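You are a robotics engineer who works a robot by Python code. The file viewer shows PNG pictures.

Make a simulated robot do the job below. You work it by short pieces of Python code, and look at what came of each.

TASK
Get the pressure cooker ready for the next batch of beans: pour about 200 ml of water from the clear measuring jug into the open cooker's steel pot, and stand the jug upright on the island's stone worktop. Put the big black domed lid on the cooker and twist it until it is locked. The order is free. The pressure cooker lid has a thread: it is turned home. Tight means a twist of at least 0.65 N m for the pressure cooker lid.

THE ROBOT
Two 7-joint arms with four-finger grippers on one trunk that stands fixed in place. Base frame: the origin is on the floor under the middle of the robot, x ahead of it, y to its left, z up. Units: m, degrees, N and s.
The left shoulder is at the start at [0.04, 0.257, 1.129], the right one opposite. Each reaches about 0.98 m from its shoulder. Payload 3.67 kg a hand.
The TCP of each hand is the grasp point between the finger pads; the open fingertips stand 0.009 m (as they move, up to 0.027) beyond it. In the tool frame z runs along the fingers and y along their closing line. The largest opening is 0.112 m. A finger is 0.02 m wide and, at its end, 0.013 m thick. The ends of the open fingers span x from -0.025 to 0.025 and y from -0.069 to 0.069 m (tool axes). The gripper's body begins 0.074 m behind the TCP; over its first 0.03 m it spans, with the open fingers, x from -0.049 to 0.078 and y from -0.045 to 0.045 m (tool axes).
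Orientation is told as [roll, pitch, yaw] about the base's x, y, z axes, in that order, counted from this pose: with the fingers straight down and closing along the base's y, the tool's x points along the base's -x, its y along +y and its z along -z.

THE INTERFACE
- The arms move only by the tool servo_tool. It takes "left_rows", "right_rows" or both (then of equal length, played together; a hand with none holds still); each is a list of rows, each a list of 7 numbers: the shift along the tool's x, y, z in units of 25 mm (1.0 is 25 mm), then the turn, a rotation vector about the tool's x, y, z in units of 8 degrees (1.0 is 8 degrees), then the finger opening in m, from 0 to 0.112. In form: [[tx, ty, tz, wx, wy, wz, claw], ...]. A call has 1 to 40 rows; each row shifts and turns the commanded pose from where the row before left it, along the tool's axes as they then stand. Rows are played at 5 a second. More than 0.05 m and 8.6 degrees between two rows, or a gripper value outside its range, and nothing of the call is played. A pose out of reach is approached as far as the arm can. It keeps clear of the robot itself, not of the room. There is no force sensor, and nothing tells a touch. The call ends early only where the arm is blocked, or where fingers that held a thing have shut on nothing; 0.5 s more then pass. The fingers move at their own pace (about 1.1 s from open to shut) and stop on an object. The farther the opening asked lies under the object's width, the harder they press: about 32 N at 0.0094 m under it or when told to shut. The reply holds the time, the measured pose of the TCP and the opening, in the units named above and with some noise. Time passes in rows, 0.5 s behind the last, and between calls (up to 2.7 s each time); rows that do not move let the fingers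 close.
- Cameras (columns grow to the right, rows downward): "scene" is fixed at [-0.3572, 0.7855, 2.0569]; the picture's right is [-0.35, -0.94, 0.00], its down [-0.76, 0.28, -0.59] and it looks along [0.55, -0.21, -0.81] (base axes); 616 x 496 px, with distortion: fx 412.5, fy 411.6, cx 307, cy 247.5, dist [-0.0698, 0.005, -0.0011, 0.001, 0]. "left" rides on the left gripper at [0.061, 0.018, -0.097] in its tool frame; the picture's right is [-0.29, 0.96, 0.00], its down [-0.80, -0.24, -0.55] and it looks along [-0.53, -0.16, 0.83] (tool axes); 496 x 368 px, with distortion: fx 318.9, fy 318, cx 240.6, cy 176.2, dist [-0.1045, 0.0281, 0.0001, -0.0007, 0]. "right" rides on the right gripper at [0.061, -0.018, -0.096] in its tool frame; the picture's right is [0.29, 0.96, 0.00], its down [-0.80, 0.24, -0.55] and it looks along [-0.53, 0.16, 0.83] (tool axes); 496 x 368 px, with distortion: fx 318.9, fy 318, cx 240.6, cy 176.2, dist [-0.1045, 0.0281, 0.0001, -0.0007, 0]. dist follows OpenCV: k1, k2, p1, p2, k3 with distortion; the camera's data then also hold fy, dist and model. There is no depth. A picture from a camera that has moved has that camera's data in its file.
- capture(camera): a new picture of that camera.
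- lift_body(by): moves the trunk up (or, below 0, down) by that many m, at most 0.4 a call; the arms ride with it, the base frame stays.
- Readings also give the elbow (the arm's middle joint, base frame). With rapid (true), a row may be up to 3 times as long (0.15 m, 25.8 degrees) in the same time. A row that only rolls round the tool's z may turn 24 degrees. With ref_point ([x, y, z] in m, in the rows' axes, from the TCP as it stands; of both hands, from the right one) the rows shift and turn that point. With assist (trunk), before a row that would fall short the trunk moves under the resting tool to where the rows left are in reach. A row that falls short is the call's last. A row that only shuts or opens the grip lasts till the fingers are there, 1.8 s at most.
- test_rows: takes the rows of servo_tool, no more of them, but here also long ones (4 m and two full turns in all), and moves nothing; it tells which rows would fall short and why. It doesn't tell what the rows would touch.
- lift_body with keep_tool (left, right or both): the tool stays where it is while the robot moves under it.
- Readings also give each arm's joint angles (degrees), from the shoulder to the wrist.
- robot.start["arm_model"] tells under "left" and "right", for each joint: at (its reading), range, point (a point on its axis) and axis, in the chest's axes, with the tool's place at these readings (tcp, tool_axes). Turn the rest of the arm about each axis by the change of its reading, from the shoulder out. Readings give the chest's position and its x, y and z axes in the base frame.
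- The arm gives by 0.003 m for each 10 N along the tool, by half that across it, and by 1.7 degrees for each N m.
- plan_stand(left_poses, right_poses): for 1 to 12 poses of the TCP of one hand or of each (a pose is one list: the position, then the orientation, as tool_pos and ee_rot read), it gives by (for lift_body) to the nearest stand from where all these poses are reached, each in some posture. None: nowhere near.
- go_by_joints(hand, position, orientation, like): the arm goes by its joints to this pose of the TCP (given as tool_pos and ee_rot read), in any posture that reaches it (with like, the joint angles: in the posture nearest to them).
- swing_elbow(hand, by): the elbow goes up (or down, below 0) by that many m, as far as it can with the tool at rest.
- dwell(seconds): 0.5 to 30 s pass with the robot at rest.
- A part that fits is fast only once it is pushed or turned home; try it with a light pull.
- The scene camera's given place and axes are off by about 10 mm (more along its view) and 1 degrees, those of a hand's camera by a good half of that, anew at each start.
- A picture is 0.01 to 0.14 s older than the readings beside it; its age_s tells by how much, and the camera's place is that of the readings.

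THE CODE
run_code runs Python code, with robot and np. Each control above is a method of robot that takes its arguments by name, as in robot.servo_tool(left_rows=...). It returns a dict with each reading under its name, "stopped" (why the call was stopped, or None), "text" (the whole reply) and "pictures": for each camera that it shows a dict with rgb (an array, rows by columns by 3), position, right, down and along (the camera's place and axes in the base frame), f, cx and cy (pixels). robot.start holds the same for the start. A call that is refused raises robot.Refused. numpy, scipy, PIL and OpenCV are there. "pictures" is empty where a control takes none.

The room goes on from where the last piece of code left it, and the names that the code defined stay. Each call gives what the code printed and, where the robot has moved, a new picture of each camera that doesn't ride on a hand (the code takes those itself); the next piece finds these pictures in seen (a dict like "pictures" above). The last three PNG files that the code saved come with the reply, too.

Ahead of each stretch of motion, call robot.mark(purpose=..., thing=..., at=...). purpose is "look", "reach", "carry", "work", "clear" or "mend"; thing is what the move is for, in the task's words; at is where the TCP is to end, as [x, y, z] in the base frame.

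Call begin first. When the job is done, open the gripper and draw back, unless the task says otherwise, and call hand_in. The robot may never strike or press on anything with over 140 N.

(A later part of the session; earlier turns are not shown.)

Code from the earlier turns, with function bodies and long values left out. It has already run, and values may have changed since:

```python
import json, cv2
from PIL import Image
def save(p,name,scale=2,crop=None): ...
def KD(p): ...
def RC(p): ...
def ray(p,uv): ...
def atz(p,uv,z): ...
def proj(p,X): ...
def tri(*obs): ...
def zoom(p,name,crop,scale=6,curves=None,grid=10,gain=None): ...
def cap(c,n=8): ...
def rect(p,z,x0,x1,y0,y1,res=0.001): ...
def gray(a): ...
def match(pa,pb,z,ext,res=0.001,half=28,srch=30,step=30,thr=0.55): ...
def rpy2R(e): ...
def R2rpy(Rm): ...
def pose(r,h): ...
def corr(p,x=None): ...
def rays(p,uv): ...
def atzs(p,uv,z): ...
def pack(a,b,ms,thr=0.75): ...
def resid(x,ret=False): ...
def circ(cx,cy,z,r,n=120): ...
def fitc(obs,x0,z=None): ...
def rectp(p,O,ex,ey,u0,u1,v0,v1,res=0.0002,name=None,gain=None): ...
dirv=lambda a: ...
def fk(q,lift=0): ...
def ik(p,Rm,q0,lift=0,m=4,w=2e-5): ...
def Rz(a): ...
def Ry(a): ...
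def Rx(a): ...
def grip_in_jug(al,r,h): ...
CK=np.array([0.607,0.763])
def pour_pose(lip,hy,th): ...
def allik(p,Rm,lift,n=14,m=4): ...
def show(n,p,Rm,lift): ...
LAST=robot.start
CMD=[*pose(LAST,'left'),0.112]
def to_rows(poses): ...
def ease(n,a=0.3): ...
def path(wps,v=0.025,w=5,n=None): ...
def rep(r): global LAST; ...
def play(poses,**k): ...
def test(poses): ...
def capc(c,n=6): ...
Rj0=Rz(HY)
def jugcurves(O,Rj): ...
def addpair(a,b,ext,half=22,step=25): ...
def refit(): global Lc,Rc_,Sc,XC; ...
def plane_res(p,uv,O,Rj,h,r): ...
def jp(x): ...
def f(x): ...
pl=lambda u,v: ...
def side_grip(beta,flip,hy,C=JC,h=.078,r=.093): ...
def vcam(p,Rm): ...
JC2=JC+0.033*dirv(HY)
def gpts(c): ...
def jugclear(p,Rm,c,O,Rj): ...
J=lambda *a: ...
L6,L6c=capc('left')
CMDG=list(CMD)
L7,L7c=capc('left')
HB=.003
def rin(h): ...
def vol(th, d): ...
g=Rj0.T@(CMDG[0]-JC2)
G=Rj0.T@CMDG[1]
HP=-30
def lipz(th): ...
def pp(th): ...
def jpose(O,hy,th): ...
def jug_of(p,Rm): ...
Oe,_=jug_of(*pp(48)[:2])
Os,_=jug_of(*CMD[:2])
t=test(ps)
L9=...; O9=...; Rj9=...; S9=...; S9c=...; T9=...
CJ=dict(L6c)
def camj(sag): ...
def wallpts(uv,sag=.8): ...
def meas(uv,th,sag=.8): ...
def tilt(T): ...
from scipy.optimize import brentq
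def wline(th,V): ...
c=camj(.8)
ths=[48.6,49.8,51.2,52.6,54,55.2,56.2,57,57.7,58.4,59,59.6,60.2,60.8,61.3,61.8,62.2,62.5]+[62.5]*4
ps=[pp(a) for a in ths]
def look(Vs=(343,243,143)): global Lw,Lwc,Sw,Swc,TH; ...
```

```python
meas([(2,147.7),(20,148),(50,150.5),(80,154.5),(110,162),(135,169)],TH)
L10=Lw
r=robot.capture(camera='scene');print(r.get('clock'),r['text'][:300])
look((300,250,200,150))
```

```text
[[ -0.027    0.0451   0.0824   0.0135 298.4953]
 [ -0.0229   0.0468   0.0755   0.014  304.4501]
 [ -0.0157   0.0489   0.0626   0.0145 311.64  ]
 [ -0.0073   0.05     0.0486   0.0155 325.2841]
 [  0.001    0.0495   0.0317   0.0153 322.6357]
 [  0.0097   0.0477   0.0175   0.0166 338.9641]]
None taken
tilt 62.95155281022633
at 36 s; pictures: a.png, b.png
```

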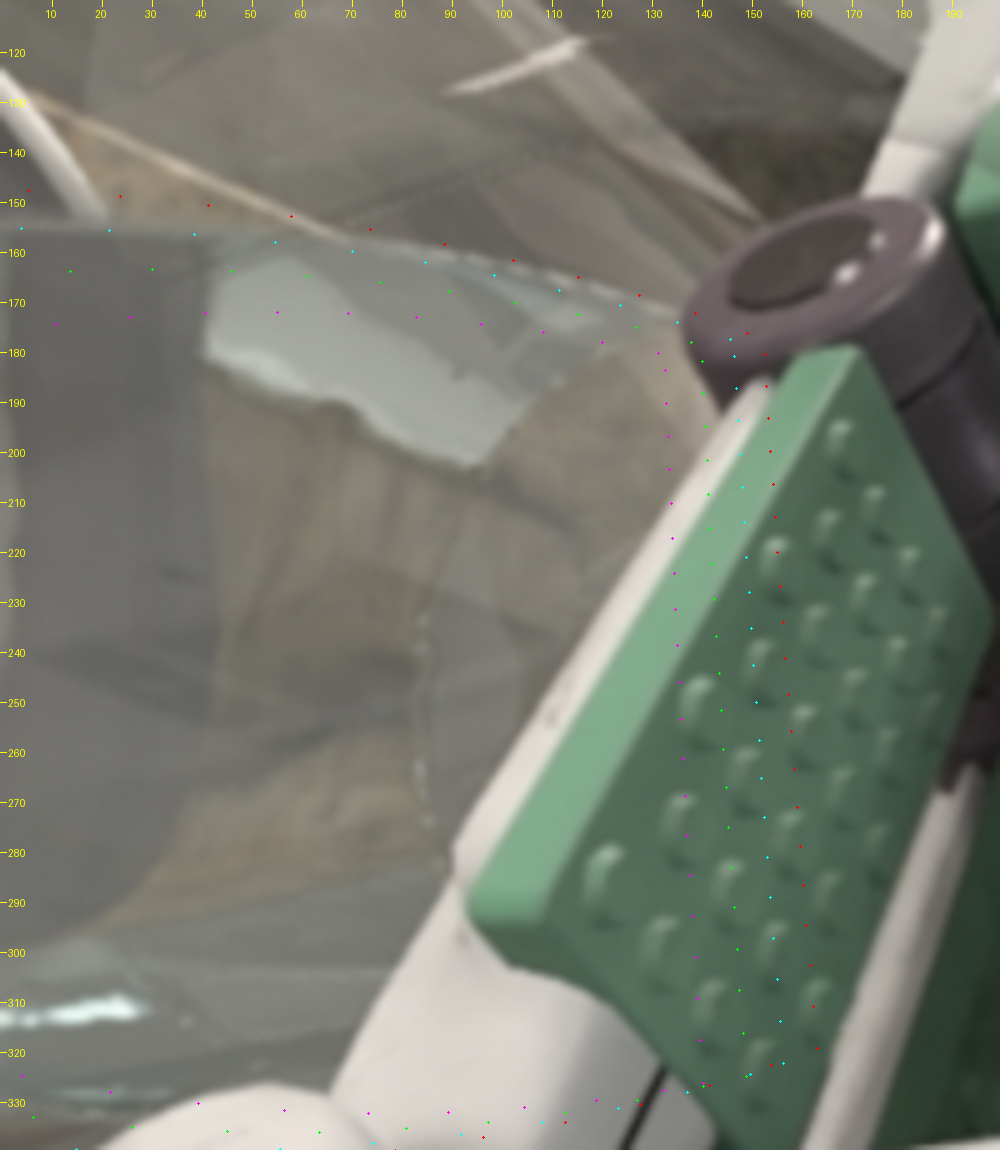

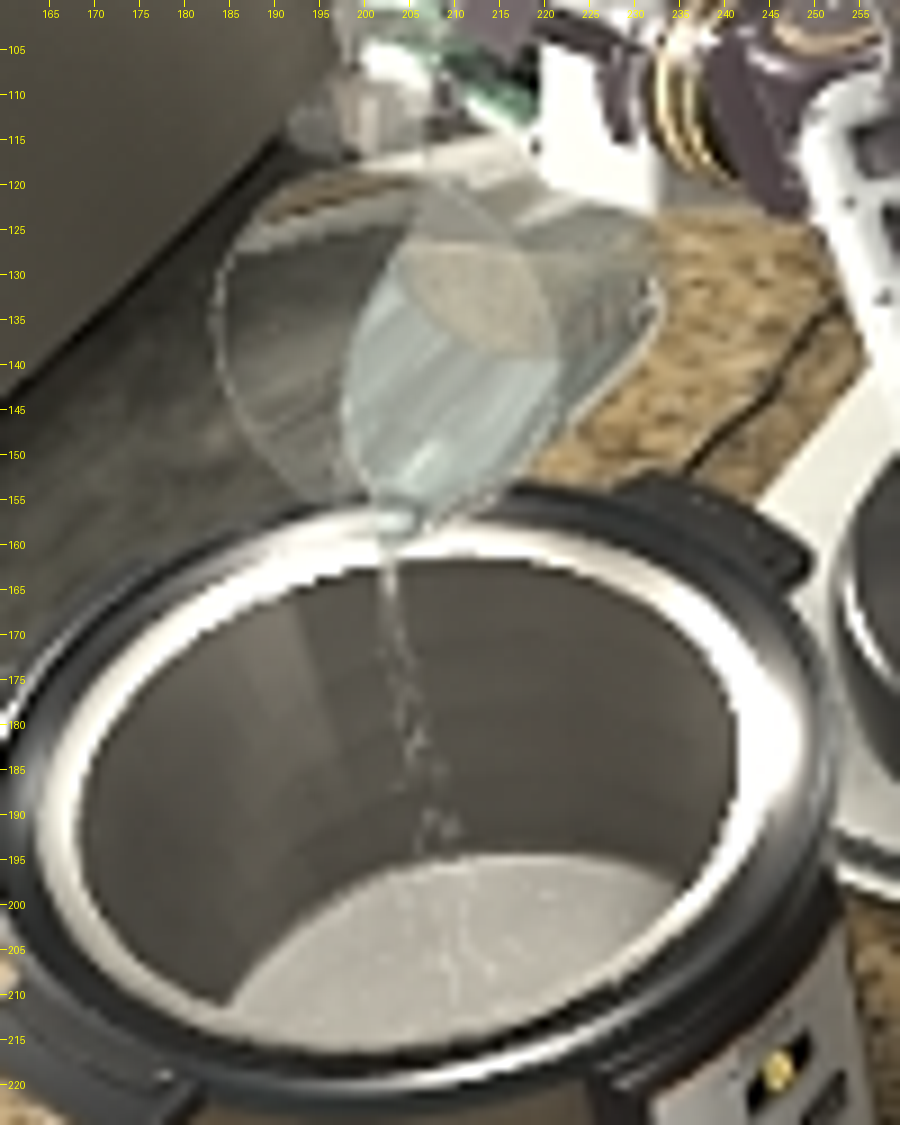

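```python
from scipy.ndimage import map_coordinates
L11=Lw
def auto(p,thh,sag,Vs=np.arange(60,400,4.)):
    c=camj(sag);I=p['rgb'].astype(float);F=cv2.GaussianBlur(np.log(I[...,1]+5)-np.log(I[...,0]+5),(0,0),.7);Y=I.mean(2)
    s1=[];s2=[]
    for V in Vs:
        X=wline(thh+sag,V);X=X[(X[:,1]>0.02)&(X[:,2]>HB+1e-4)];uv=proj(c,X);uv=uv[np.argsort(uv[:,0])]
        u=np.arange(max(3,uv[0,0]),min(118,uv[-1,0]));v=np.interp(u,uv[:,0],uv[:,1])
        f=lambda A,k:map_coordinates(A,[v+k,u],order=1)-map_coordinates(A,[v-k,u],order=1)
        s1.append(np.median(f(F,2.5)));s2.append(np.percentile(abs(f(Y,1.5)),35))
    return Vs[np.argmax(s1)],round(max(s1),3),Vs[np.argmax(s2)],round(max(s2),1)
for sag in(0,.8,1.6,2.4):
    uv=proj(camj(sag),circ(0,0,HB,rin(HB)));print(sag,uv[:,0].min(),auto(L9,47.9,sag),auto(L10,62.3,sag),auto(L11,62.3,sag))
look((300,250,200,150));print(auto(Lw,62.3,.8),auto(Lw,62.3,2))
Image.fromarray(np.hstack([L6['rgb'][:300,:250],L9['rgb'][:300,:250],Lw['rgb'][:300,:250]])).resize((1875,750),Image.BICUBIC).save('c.png')
```

```text
0 75.0819010414904 (np.float64(368.0), np.float64(0.049), np.float64(360.0), np.float64(5.4)) (np.float64(316.0), np.float64(0.045), np.float64(332.0), np.float64(14.5)) (np.float64(268.0), np.float64(0.049), np.float64(288.0), np.float64(12.5))
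0.8 78.29014324411503 (np.float64(376.0), np.float64(0.049), np.float64(364.0), np.float64(5.5)) (np.float64(316.0), np.float64(0.045), np.float64(336.0), np.float64(15.1)) (np.float64(268.0), np.float64(0.049), np.float64(296.0), np.float64(12.0))
1.6 81.47696172712728 (np.float64(380.0), np.float64(0.049), np.float64(376.0), np.float64(5.6)) (np.float64(328.0), np.float64(0.045), np.float64(344.0), np.float64(15.1)) (np.float64(276.0), np.float64(0.049), np.float64(300.0), np.float64(13.5))
2.4 84.64291383820594 (np.float64(388.0), np.float64(0.049), np.float64(384.0), np.float64(5.7)) (np.float64(336.0), np.float64(0.045), np.float64(352.0), np.float64(15.3)) (np.float64(280.0), np.float64(0.049), np.float64(308.0), np.float64(13.2))
tilt 62.95155281022633
(np.float64(260.0), np.float64(0.053), np.float64(292.0), np.float64(12.6)) (np.float64(272.0), np.float64(0.053), np.float64(304.0), np.float64(13.0))
at 39 s; pictures: a.png, b.png, c.png
```

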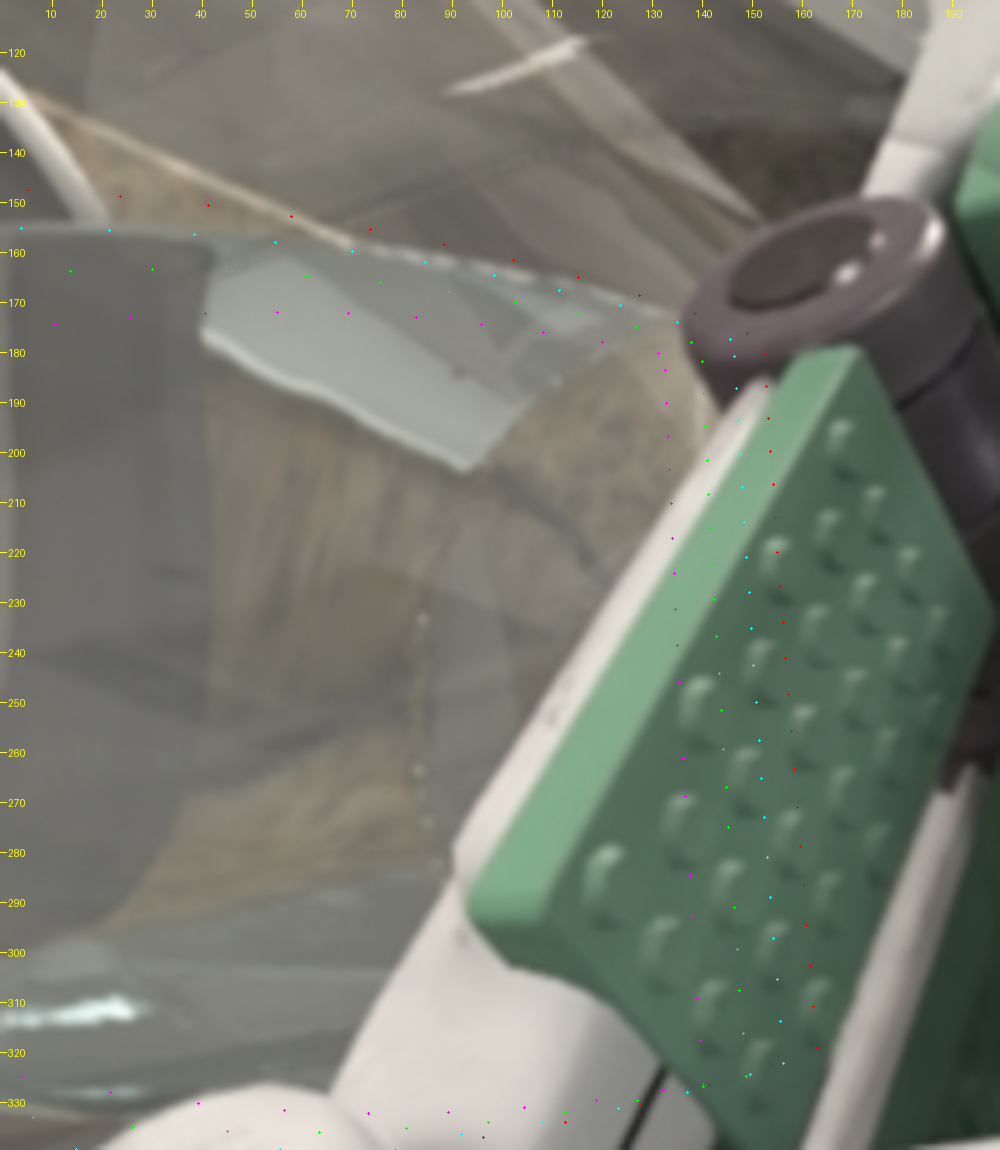

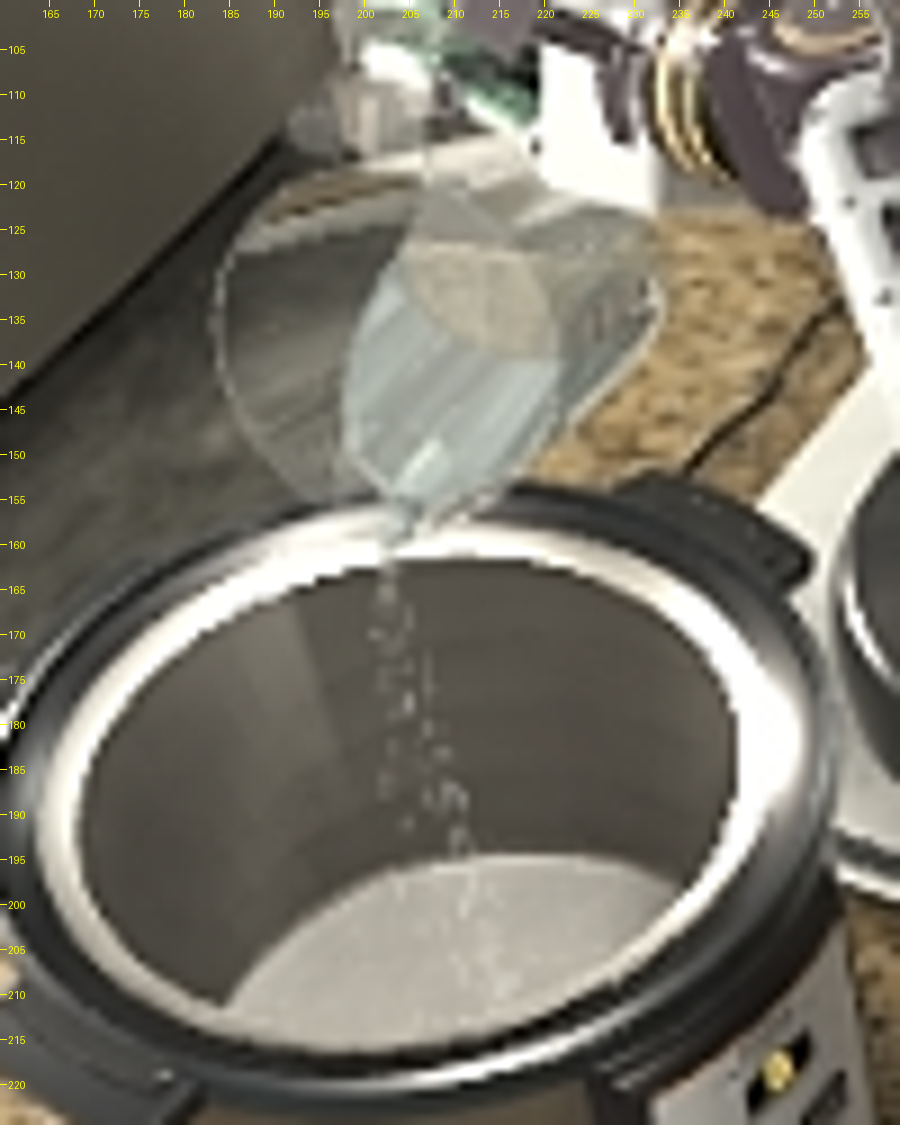

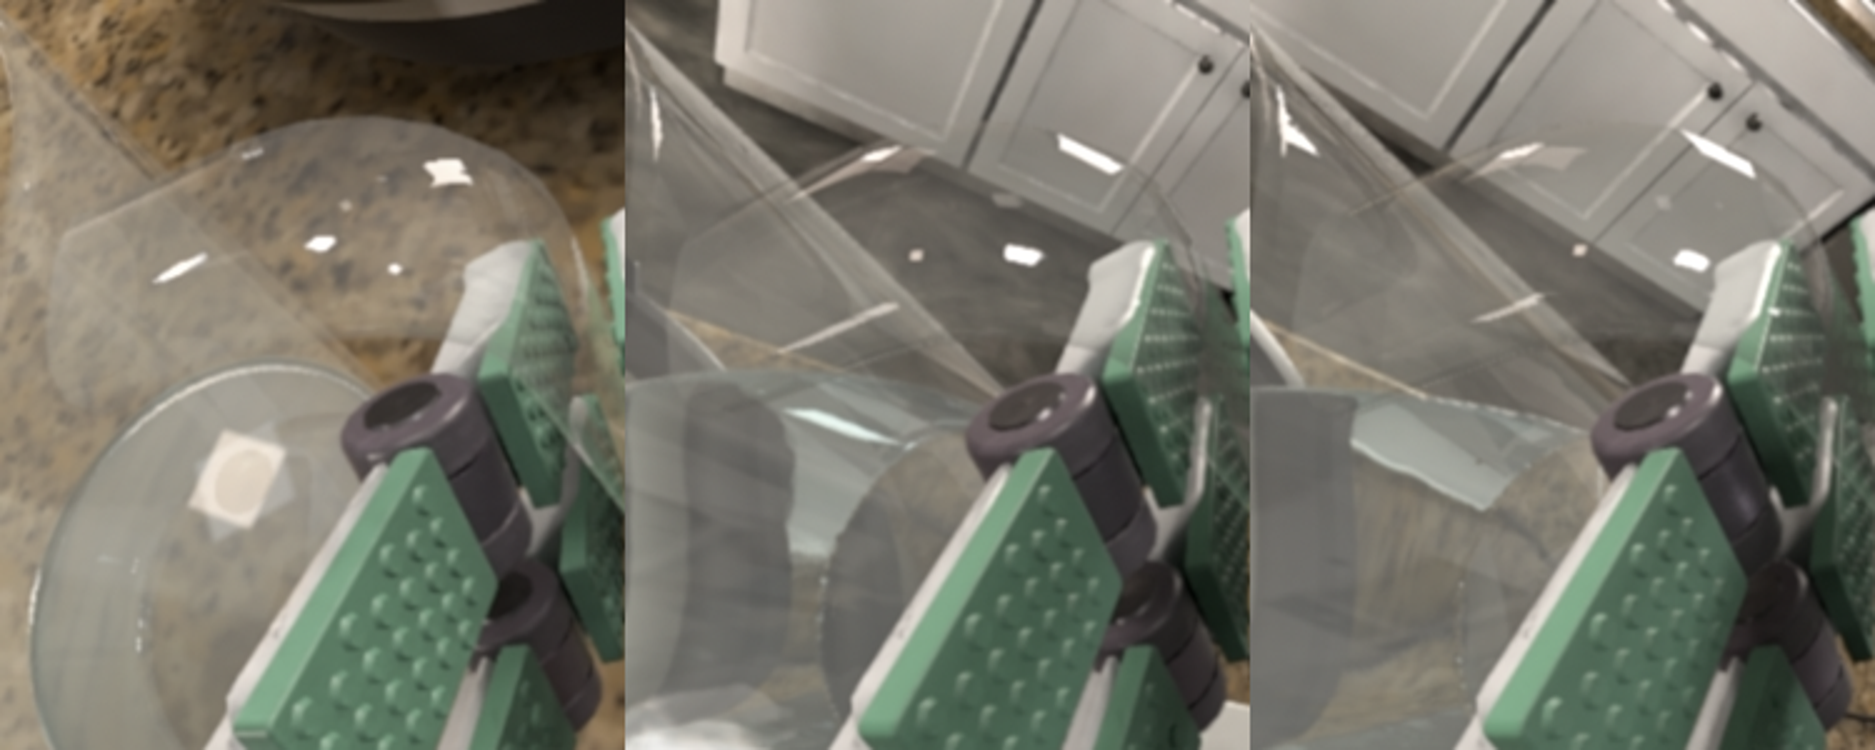

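```python
ths=[63,63.8,64.6,65.3,66,66.6,67.1,67.5,67.7]+[67.7]*13
ps=[pp(a) for a in ths]
robot.mark(purpose='work',thing='water from the clear measuring jug',at=[float(v) for v in ps[-1][0]])
r=play(ps)
look((200,175,150,125));print(auto(Lw,TH-.8,.8))
```

```text
t 43.7 stopped None pos [0.7335 0.6842 1.3352] rot [75.2, 19.8, -67.9] open 0.01 q [-42.7, 107.1, 32.2, 86.2, 22.1, -32.1, -22.0] elbow [0.1424, 0.5852, 1.4611] trunk [-0.512, 0.002]
  off from command [-0.0007 -0.0016  0.0023] [-0.01  0.28 -0.27]
tilt 68.25967074264355
(np.float64(176.0), np.float64(0.051), np.float64(192.0), np.float64(14.0))
at 44 s; pictures: scene, a.png, b.png
```

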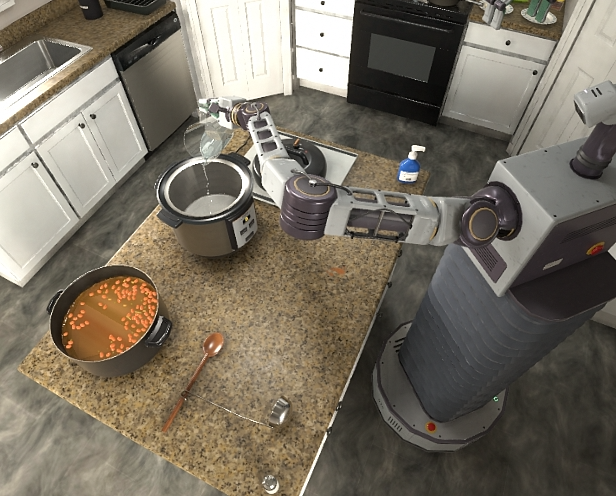

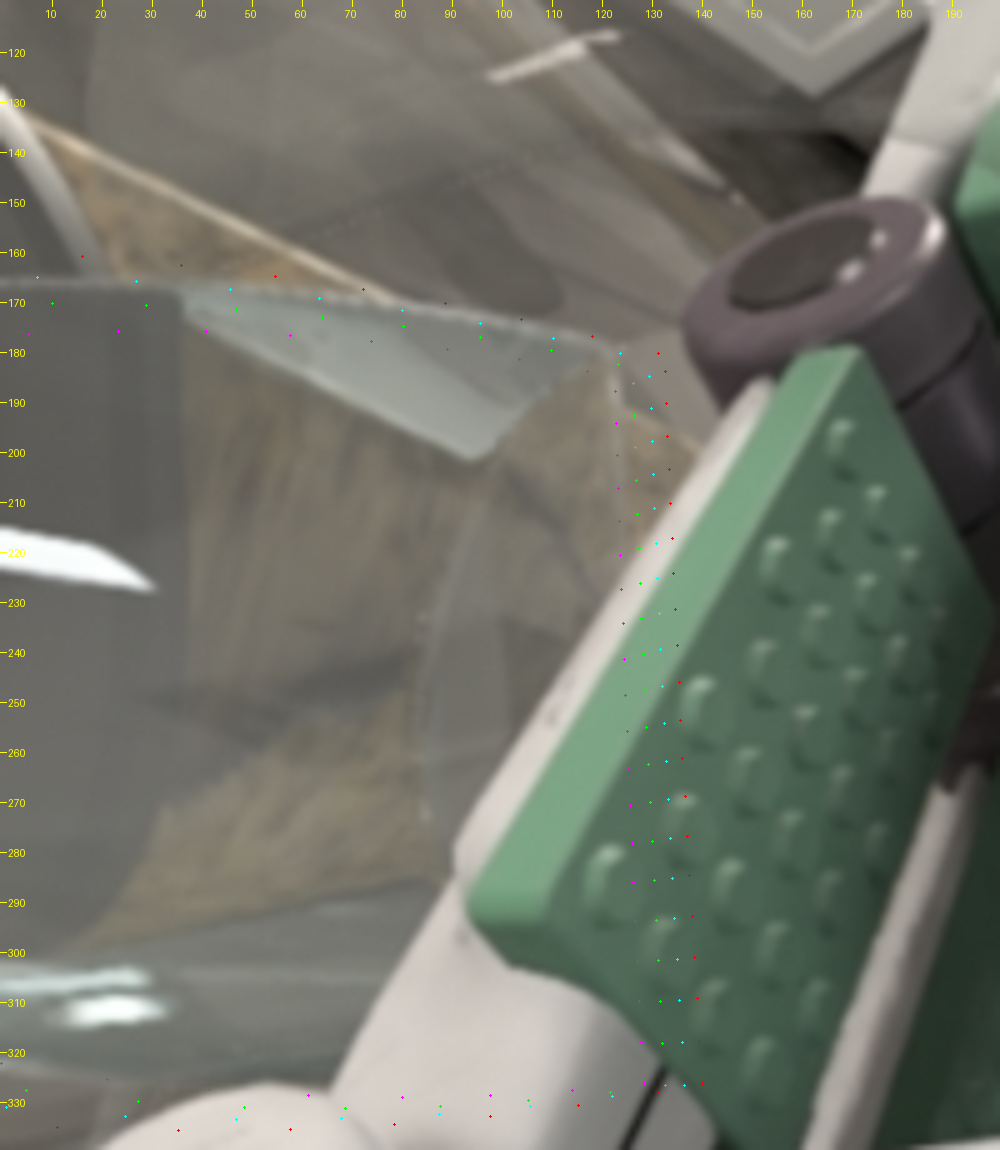

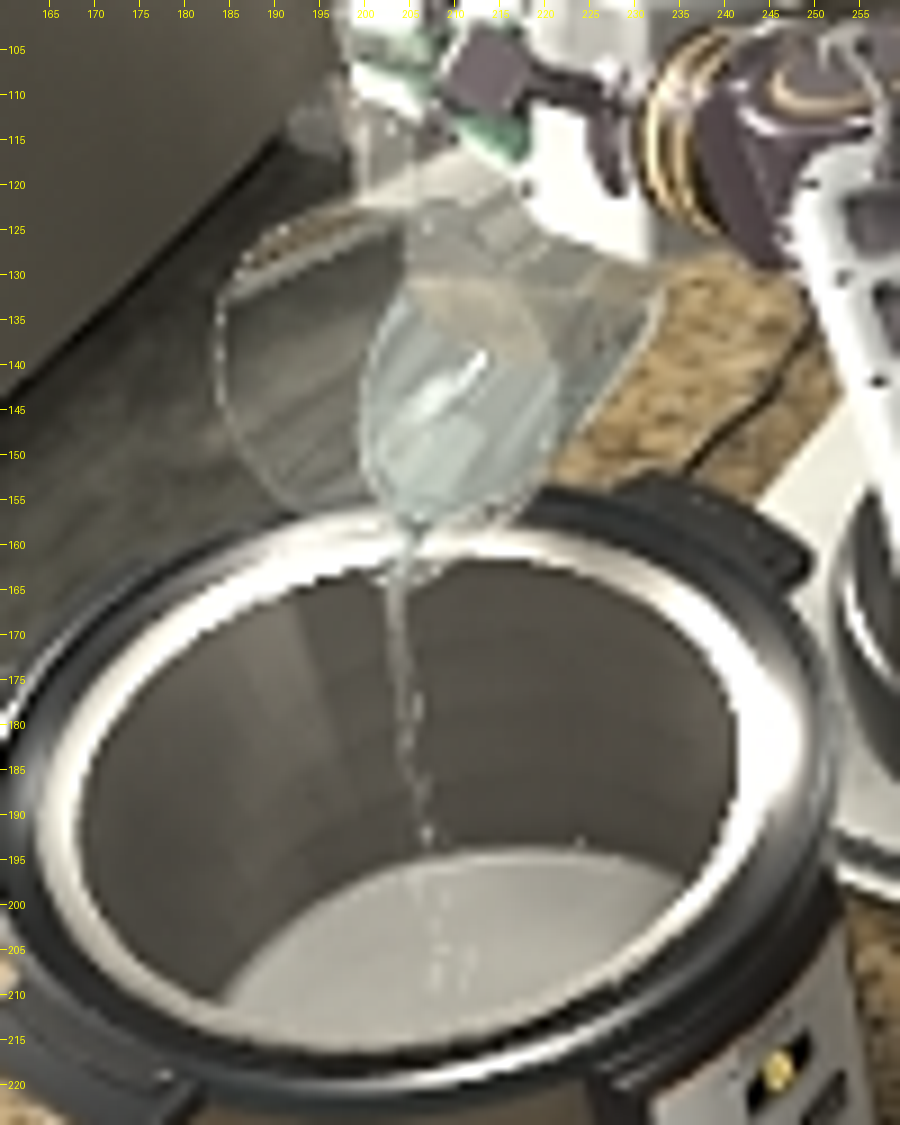

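```python
La,_=capc('left');print('before',auto(La,67.5,.8))
ps=[pp(a) for a in 67.7+(46-67.7)*ease(8)]
robot.mark(purpose='work',thing='water from the clear measuring jug',at=[float(v) for v in ps[-1][0]])
r=play(ps)
look((200,175,150,125));print(auto(Lw,TH-.8,.8))
```

```text
before (np.float64(176.0), np.float64(0.059), np.float64(188.0), np.float64(11.4))
t 49.1 stopped None pos [0.7656 0.6653 1.3289] rot [59.5, 36.3, -75.1] open 0.01 q [-42.8, 124.7, 23.1, 77.7, 48.4, -34.9, -44.8] elbow [0.2063, 0.5376, 1.5262] trunk [-0.512, 0.002]
  off from command [-0.0015 -0.0015  0.0025] [ 0.23 -0.11  0.  ]
tilt 46.78144476551444
(np.float64(200.0), np.float64(0.069), np.float64(196.0), np.float64(7.6))
at 49 s; pictures: scene, a.png, b.png
```

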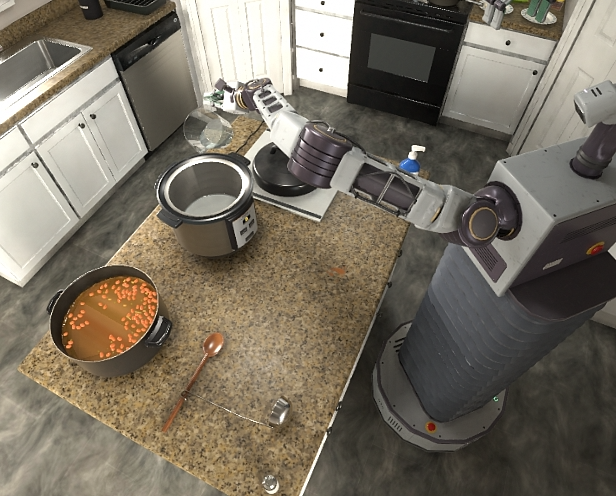

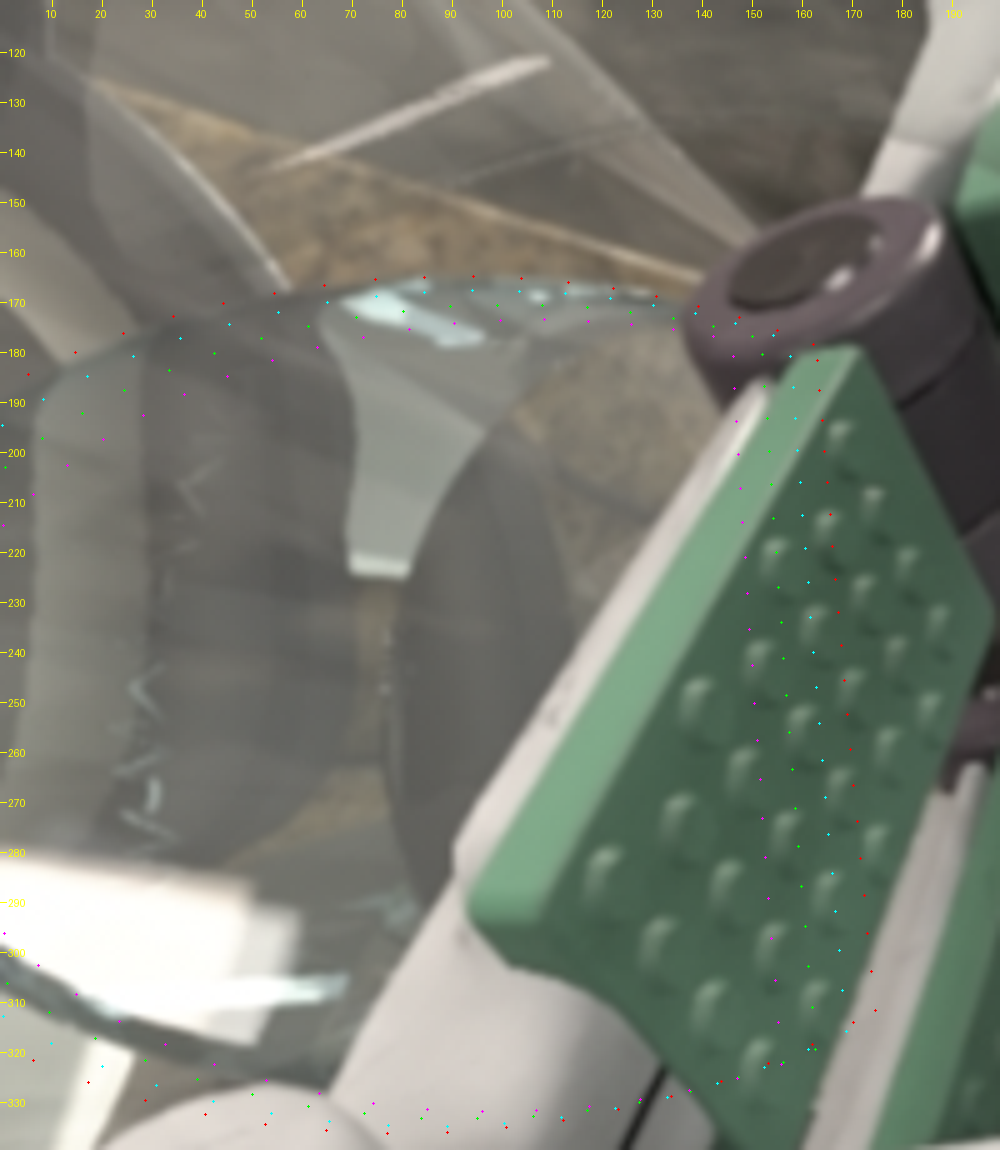

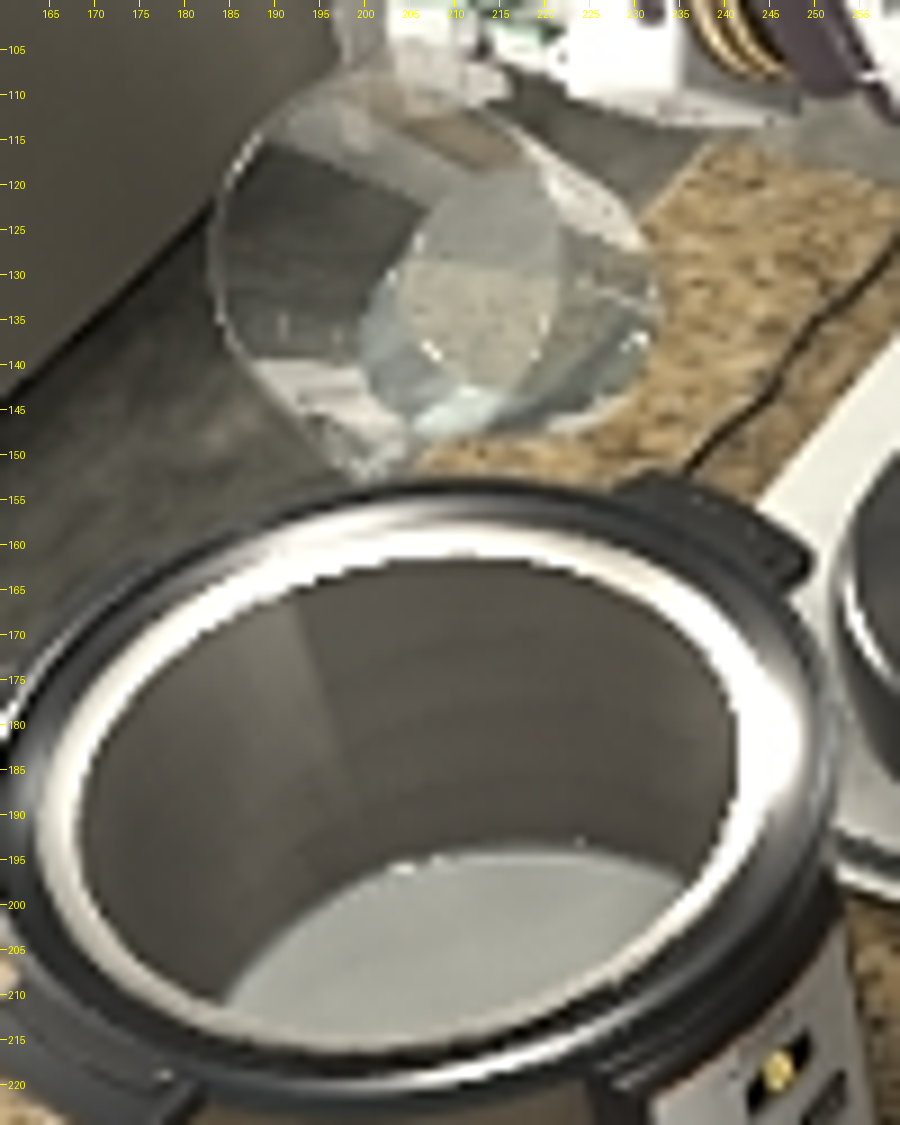

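```python
L12,L12c=capc('left',10);S12,S12c=capc('scene',10);T12=pose(LAST,'left')
print(auto(L12,46,.8))
def enh(p):
    q=dict(p);I=p['rgb'].astype(float);Y=I.mean(2,keepdims=True);C=cv2.GaussianBlur(I-Y,(0,0),.6)
    B=cv2.GaussianBlur(Y,(0,0),12)[...,None]
    q['rgb']=np.clip(128+.4*(B-128)+2*(Y-B)+3.5*(C-np.array([4,1,-5])),0,255).astype(np.uint8);return q
zoom(enh(L12),'a.png',(0,130,160,345),6)
zoom(enh(La),'b.png',(0,130,160,345),6)
zoom(enh(S12),'c.png',(178,103,240,160),16,grid=5)
```

```text
(np.float64(196.0), np.float64(0.071), np.float64(192.0), np.float64(7.1))
at 49 s; pictures: a.png, b.png, c.png
```

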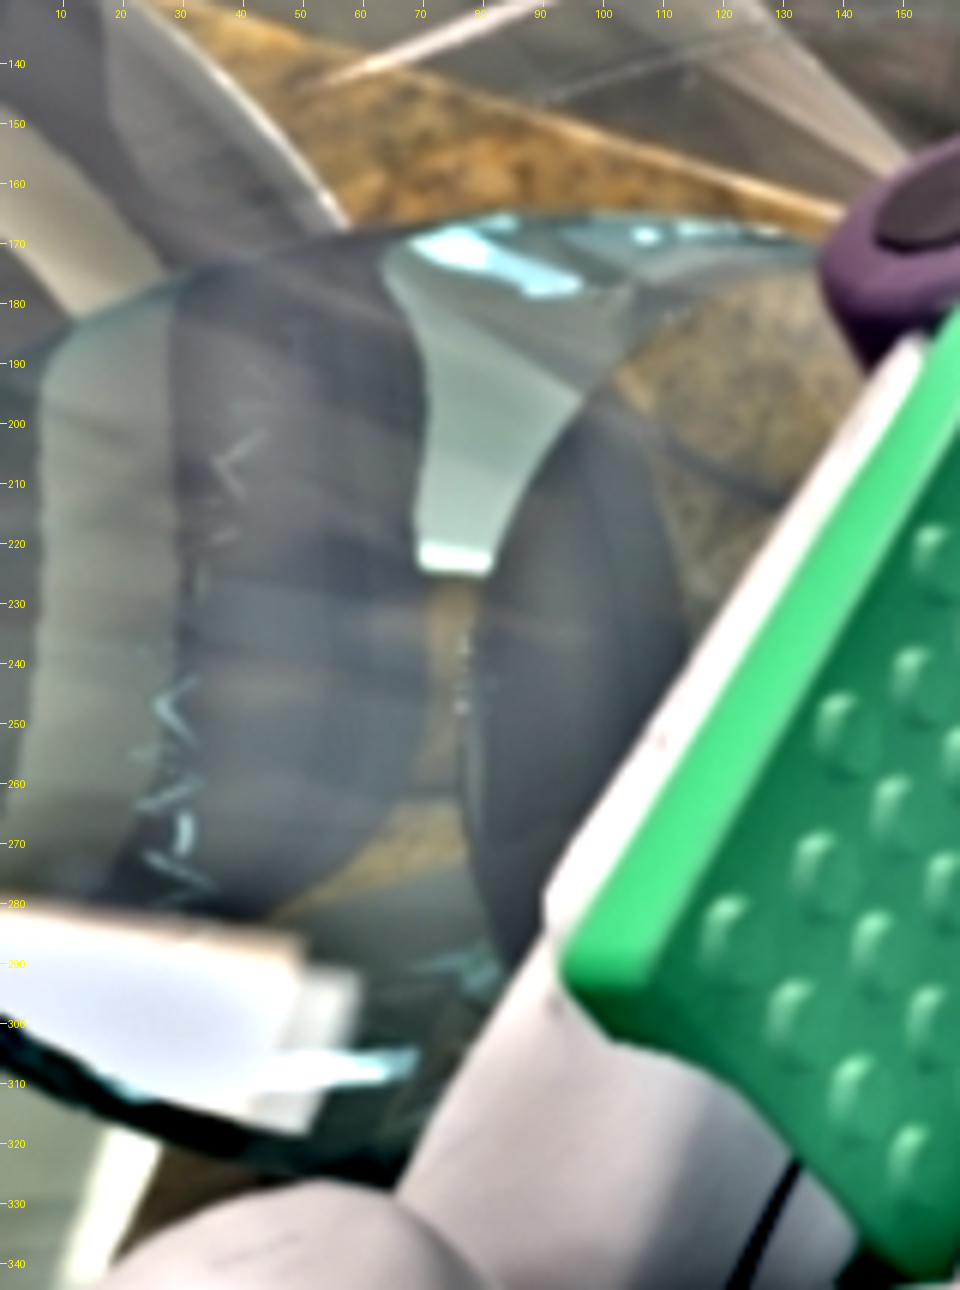

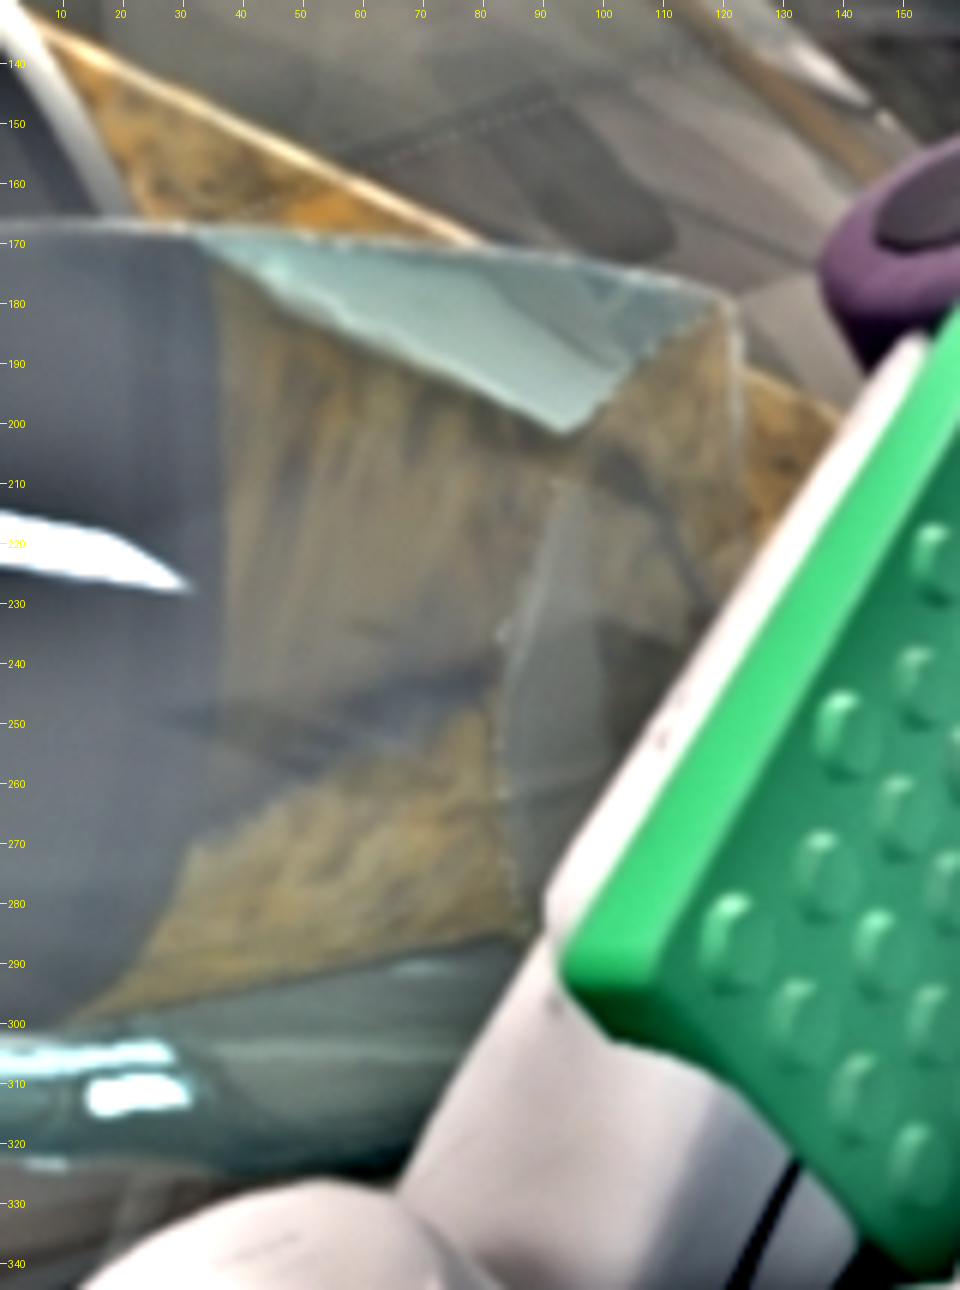

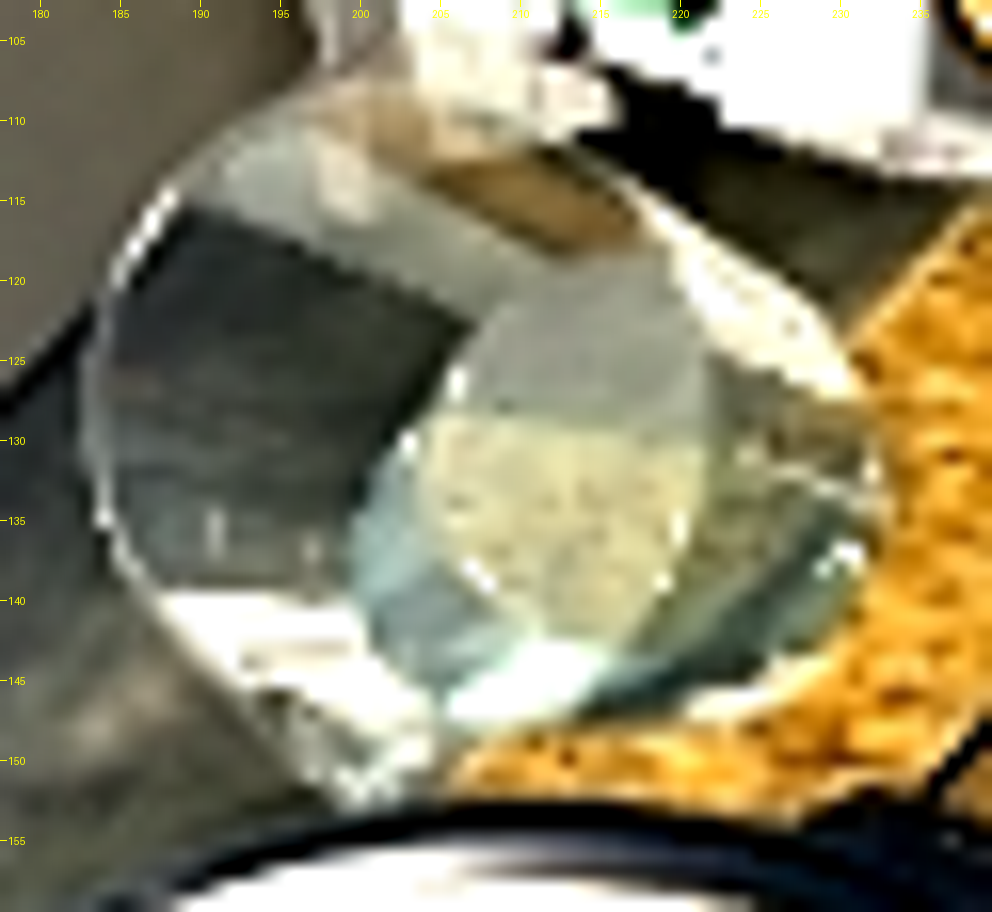

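```python
zoom(enh(L7),'a.png',(0,130,160,345),6)
zoom(enh(L9),'b.png',(0,130,160,345),6)
zoom(enh(S9),'c.png',(178,103,240,160),16,grid=5)
```

```text
at 49 s; pictures: a.png, b.png, c.png
```

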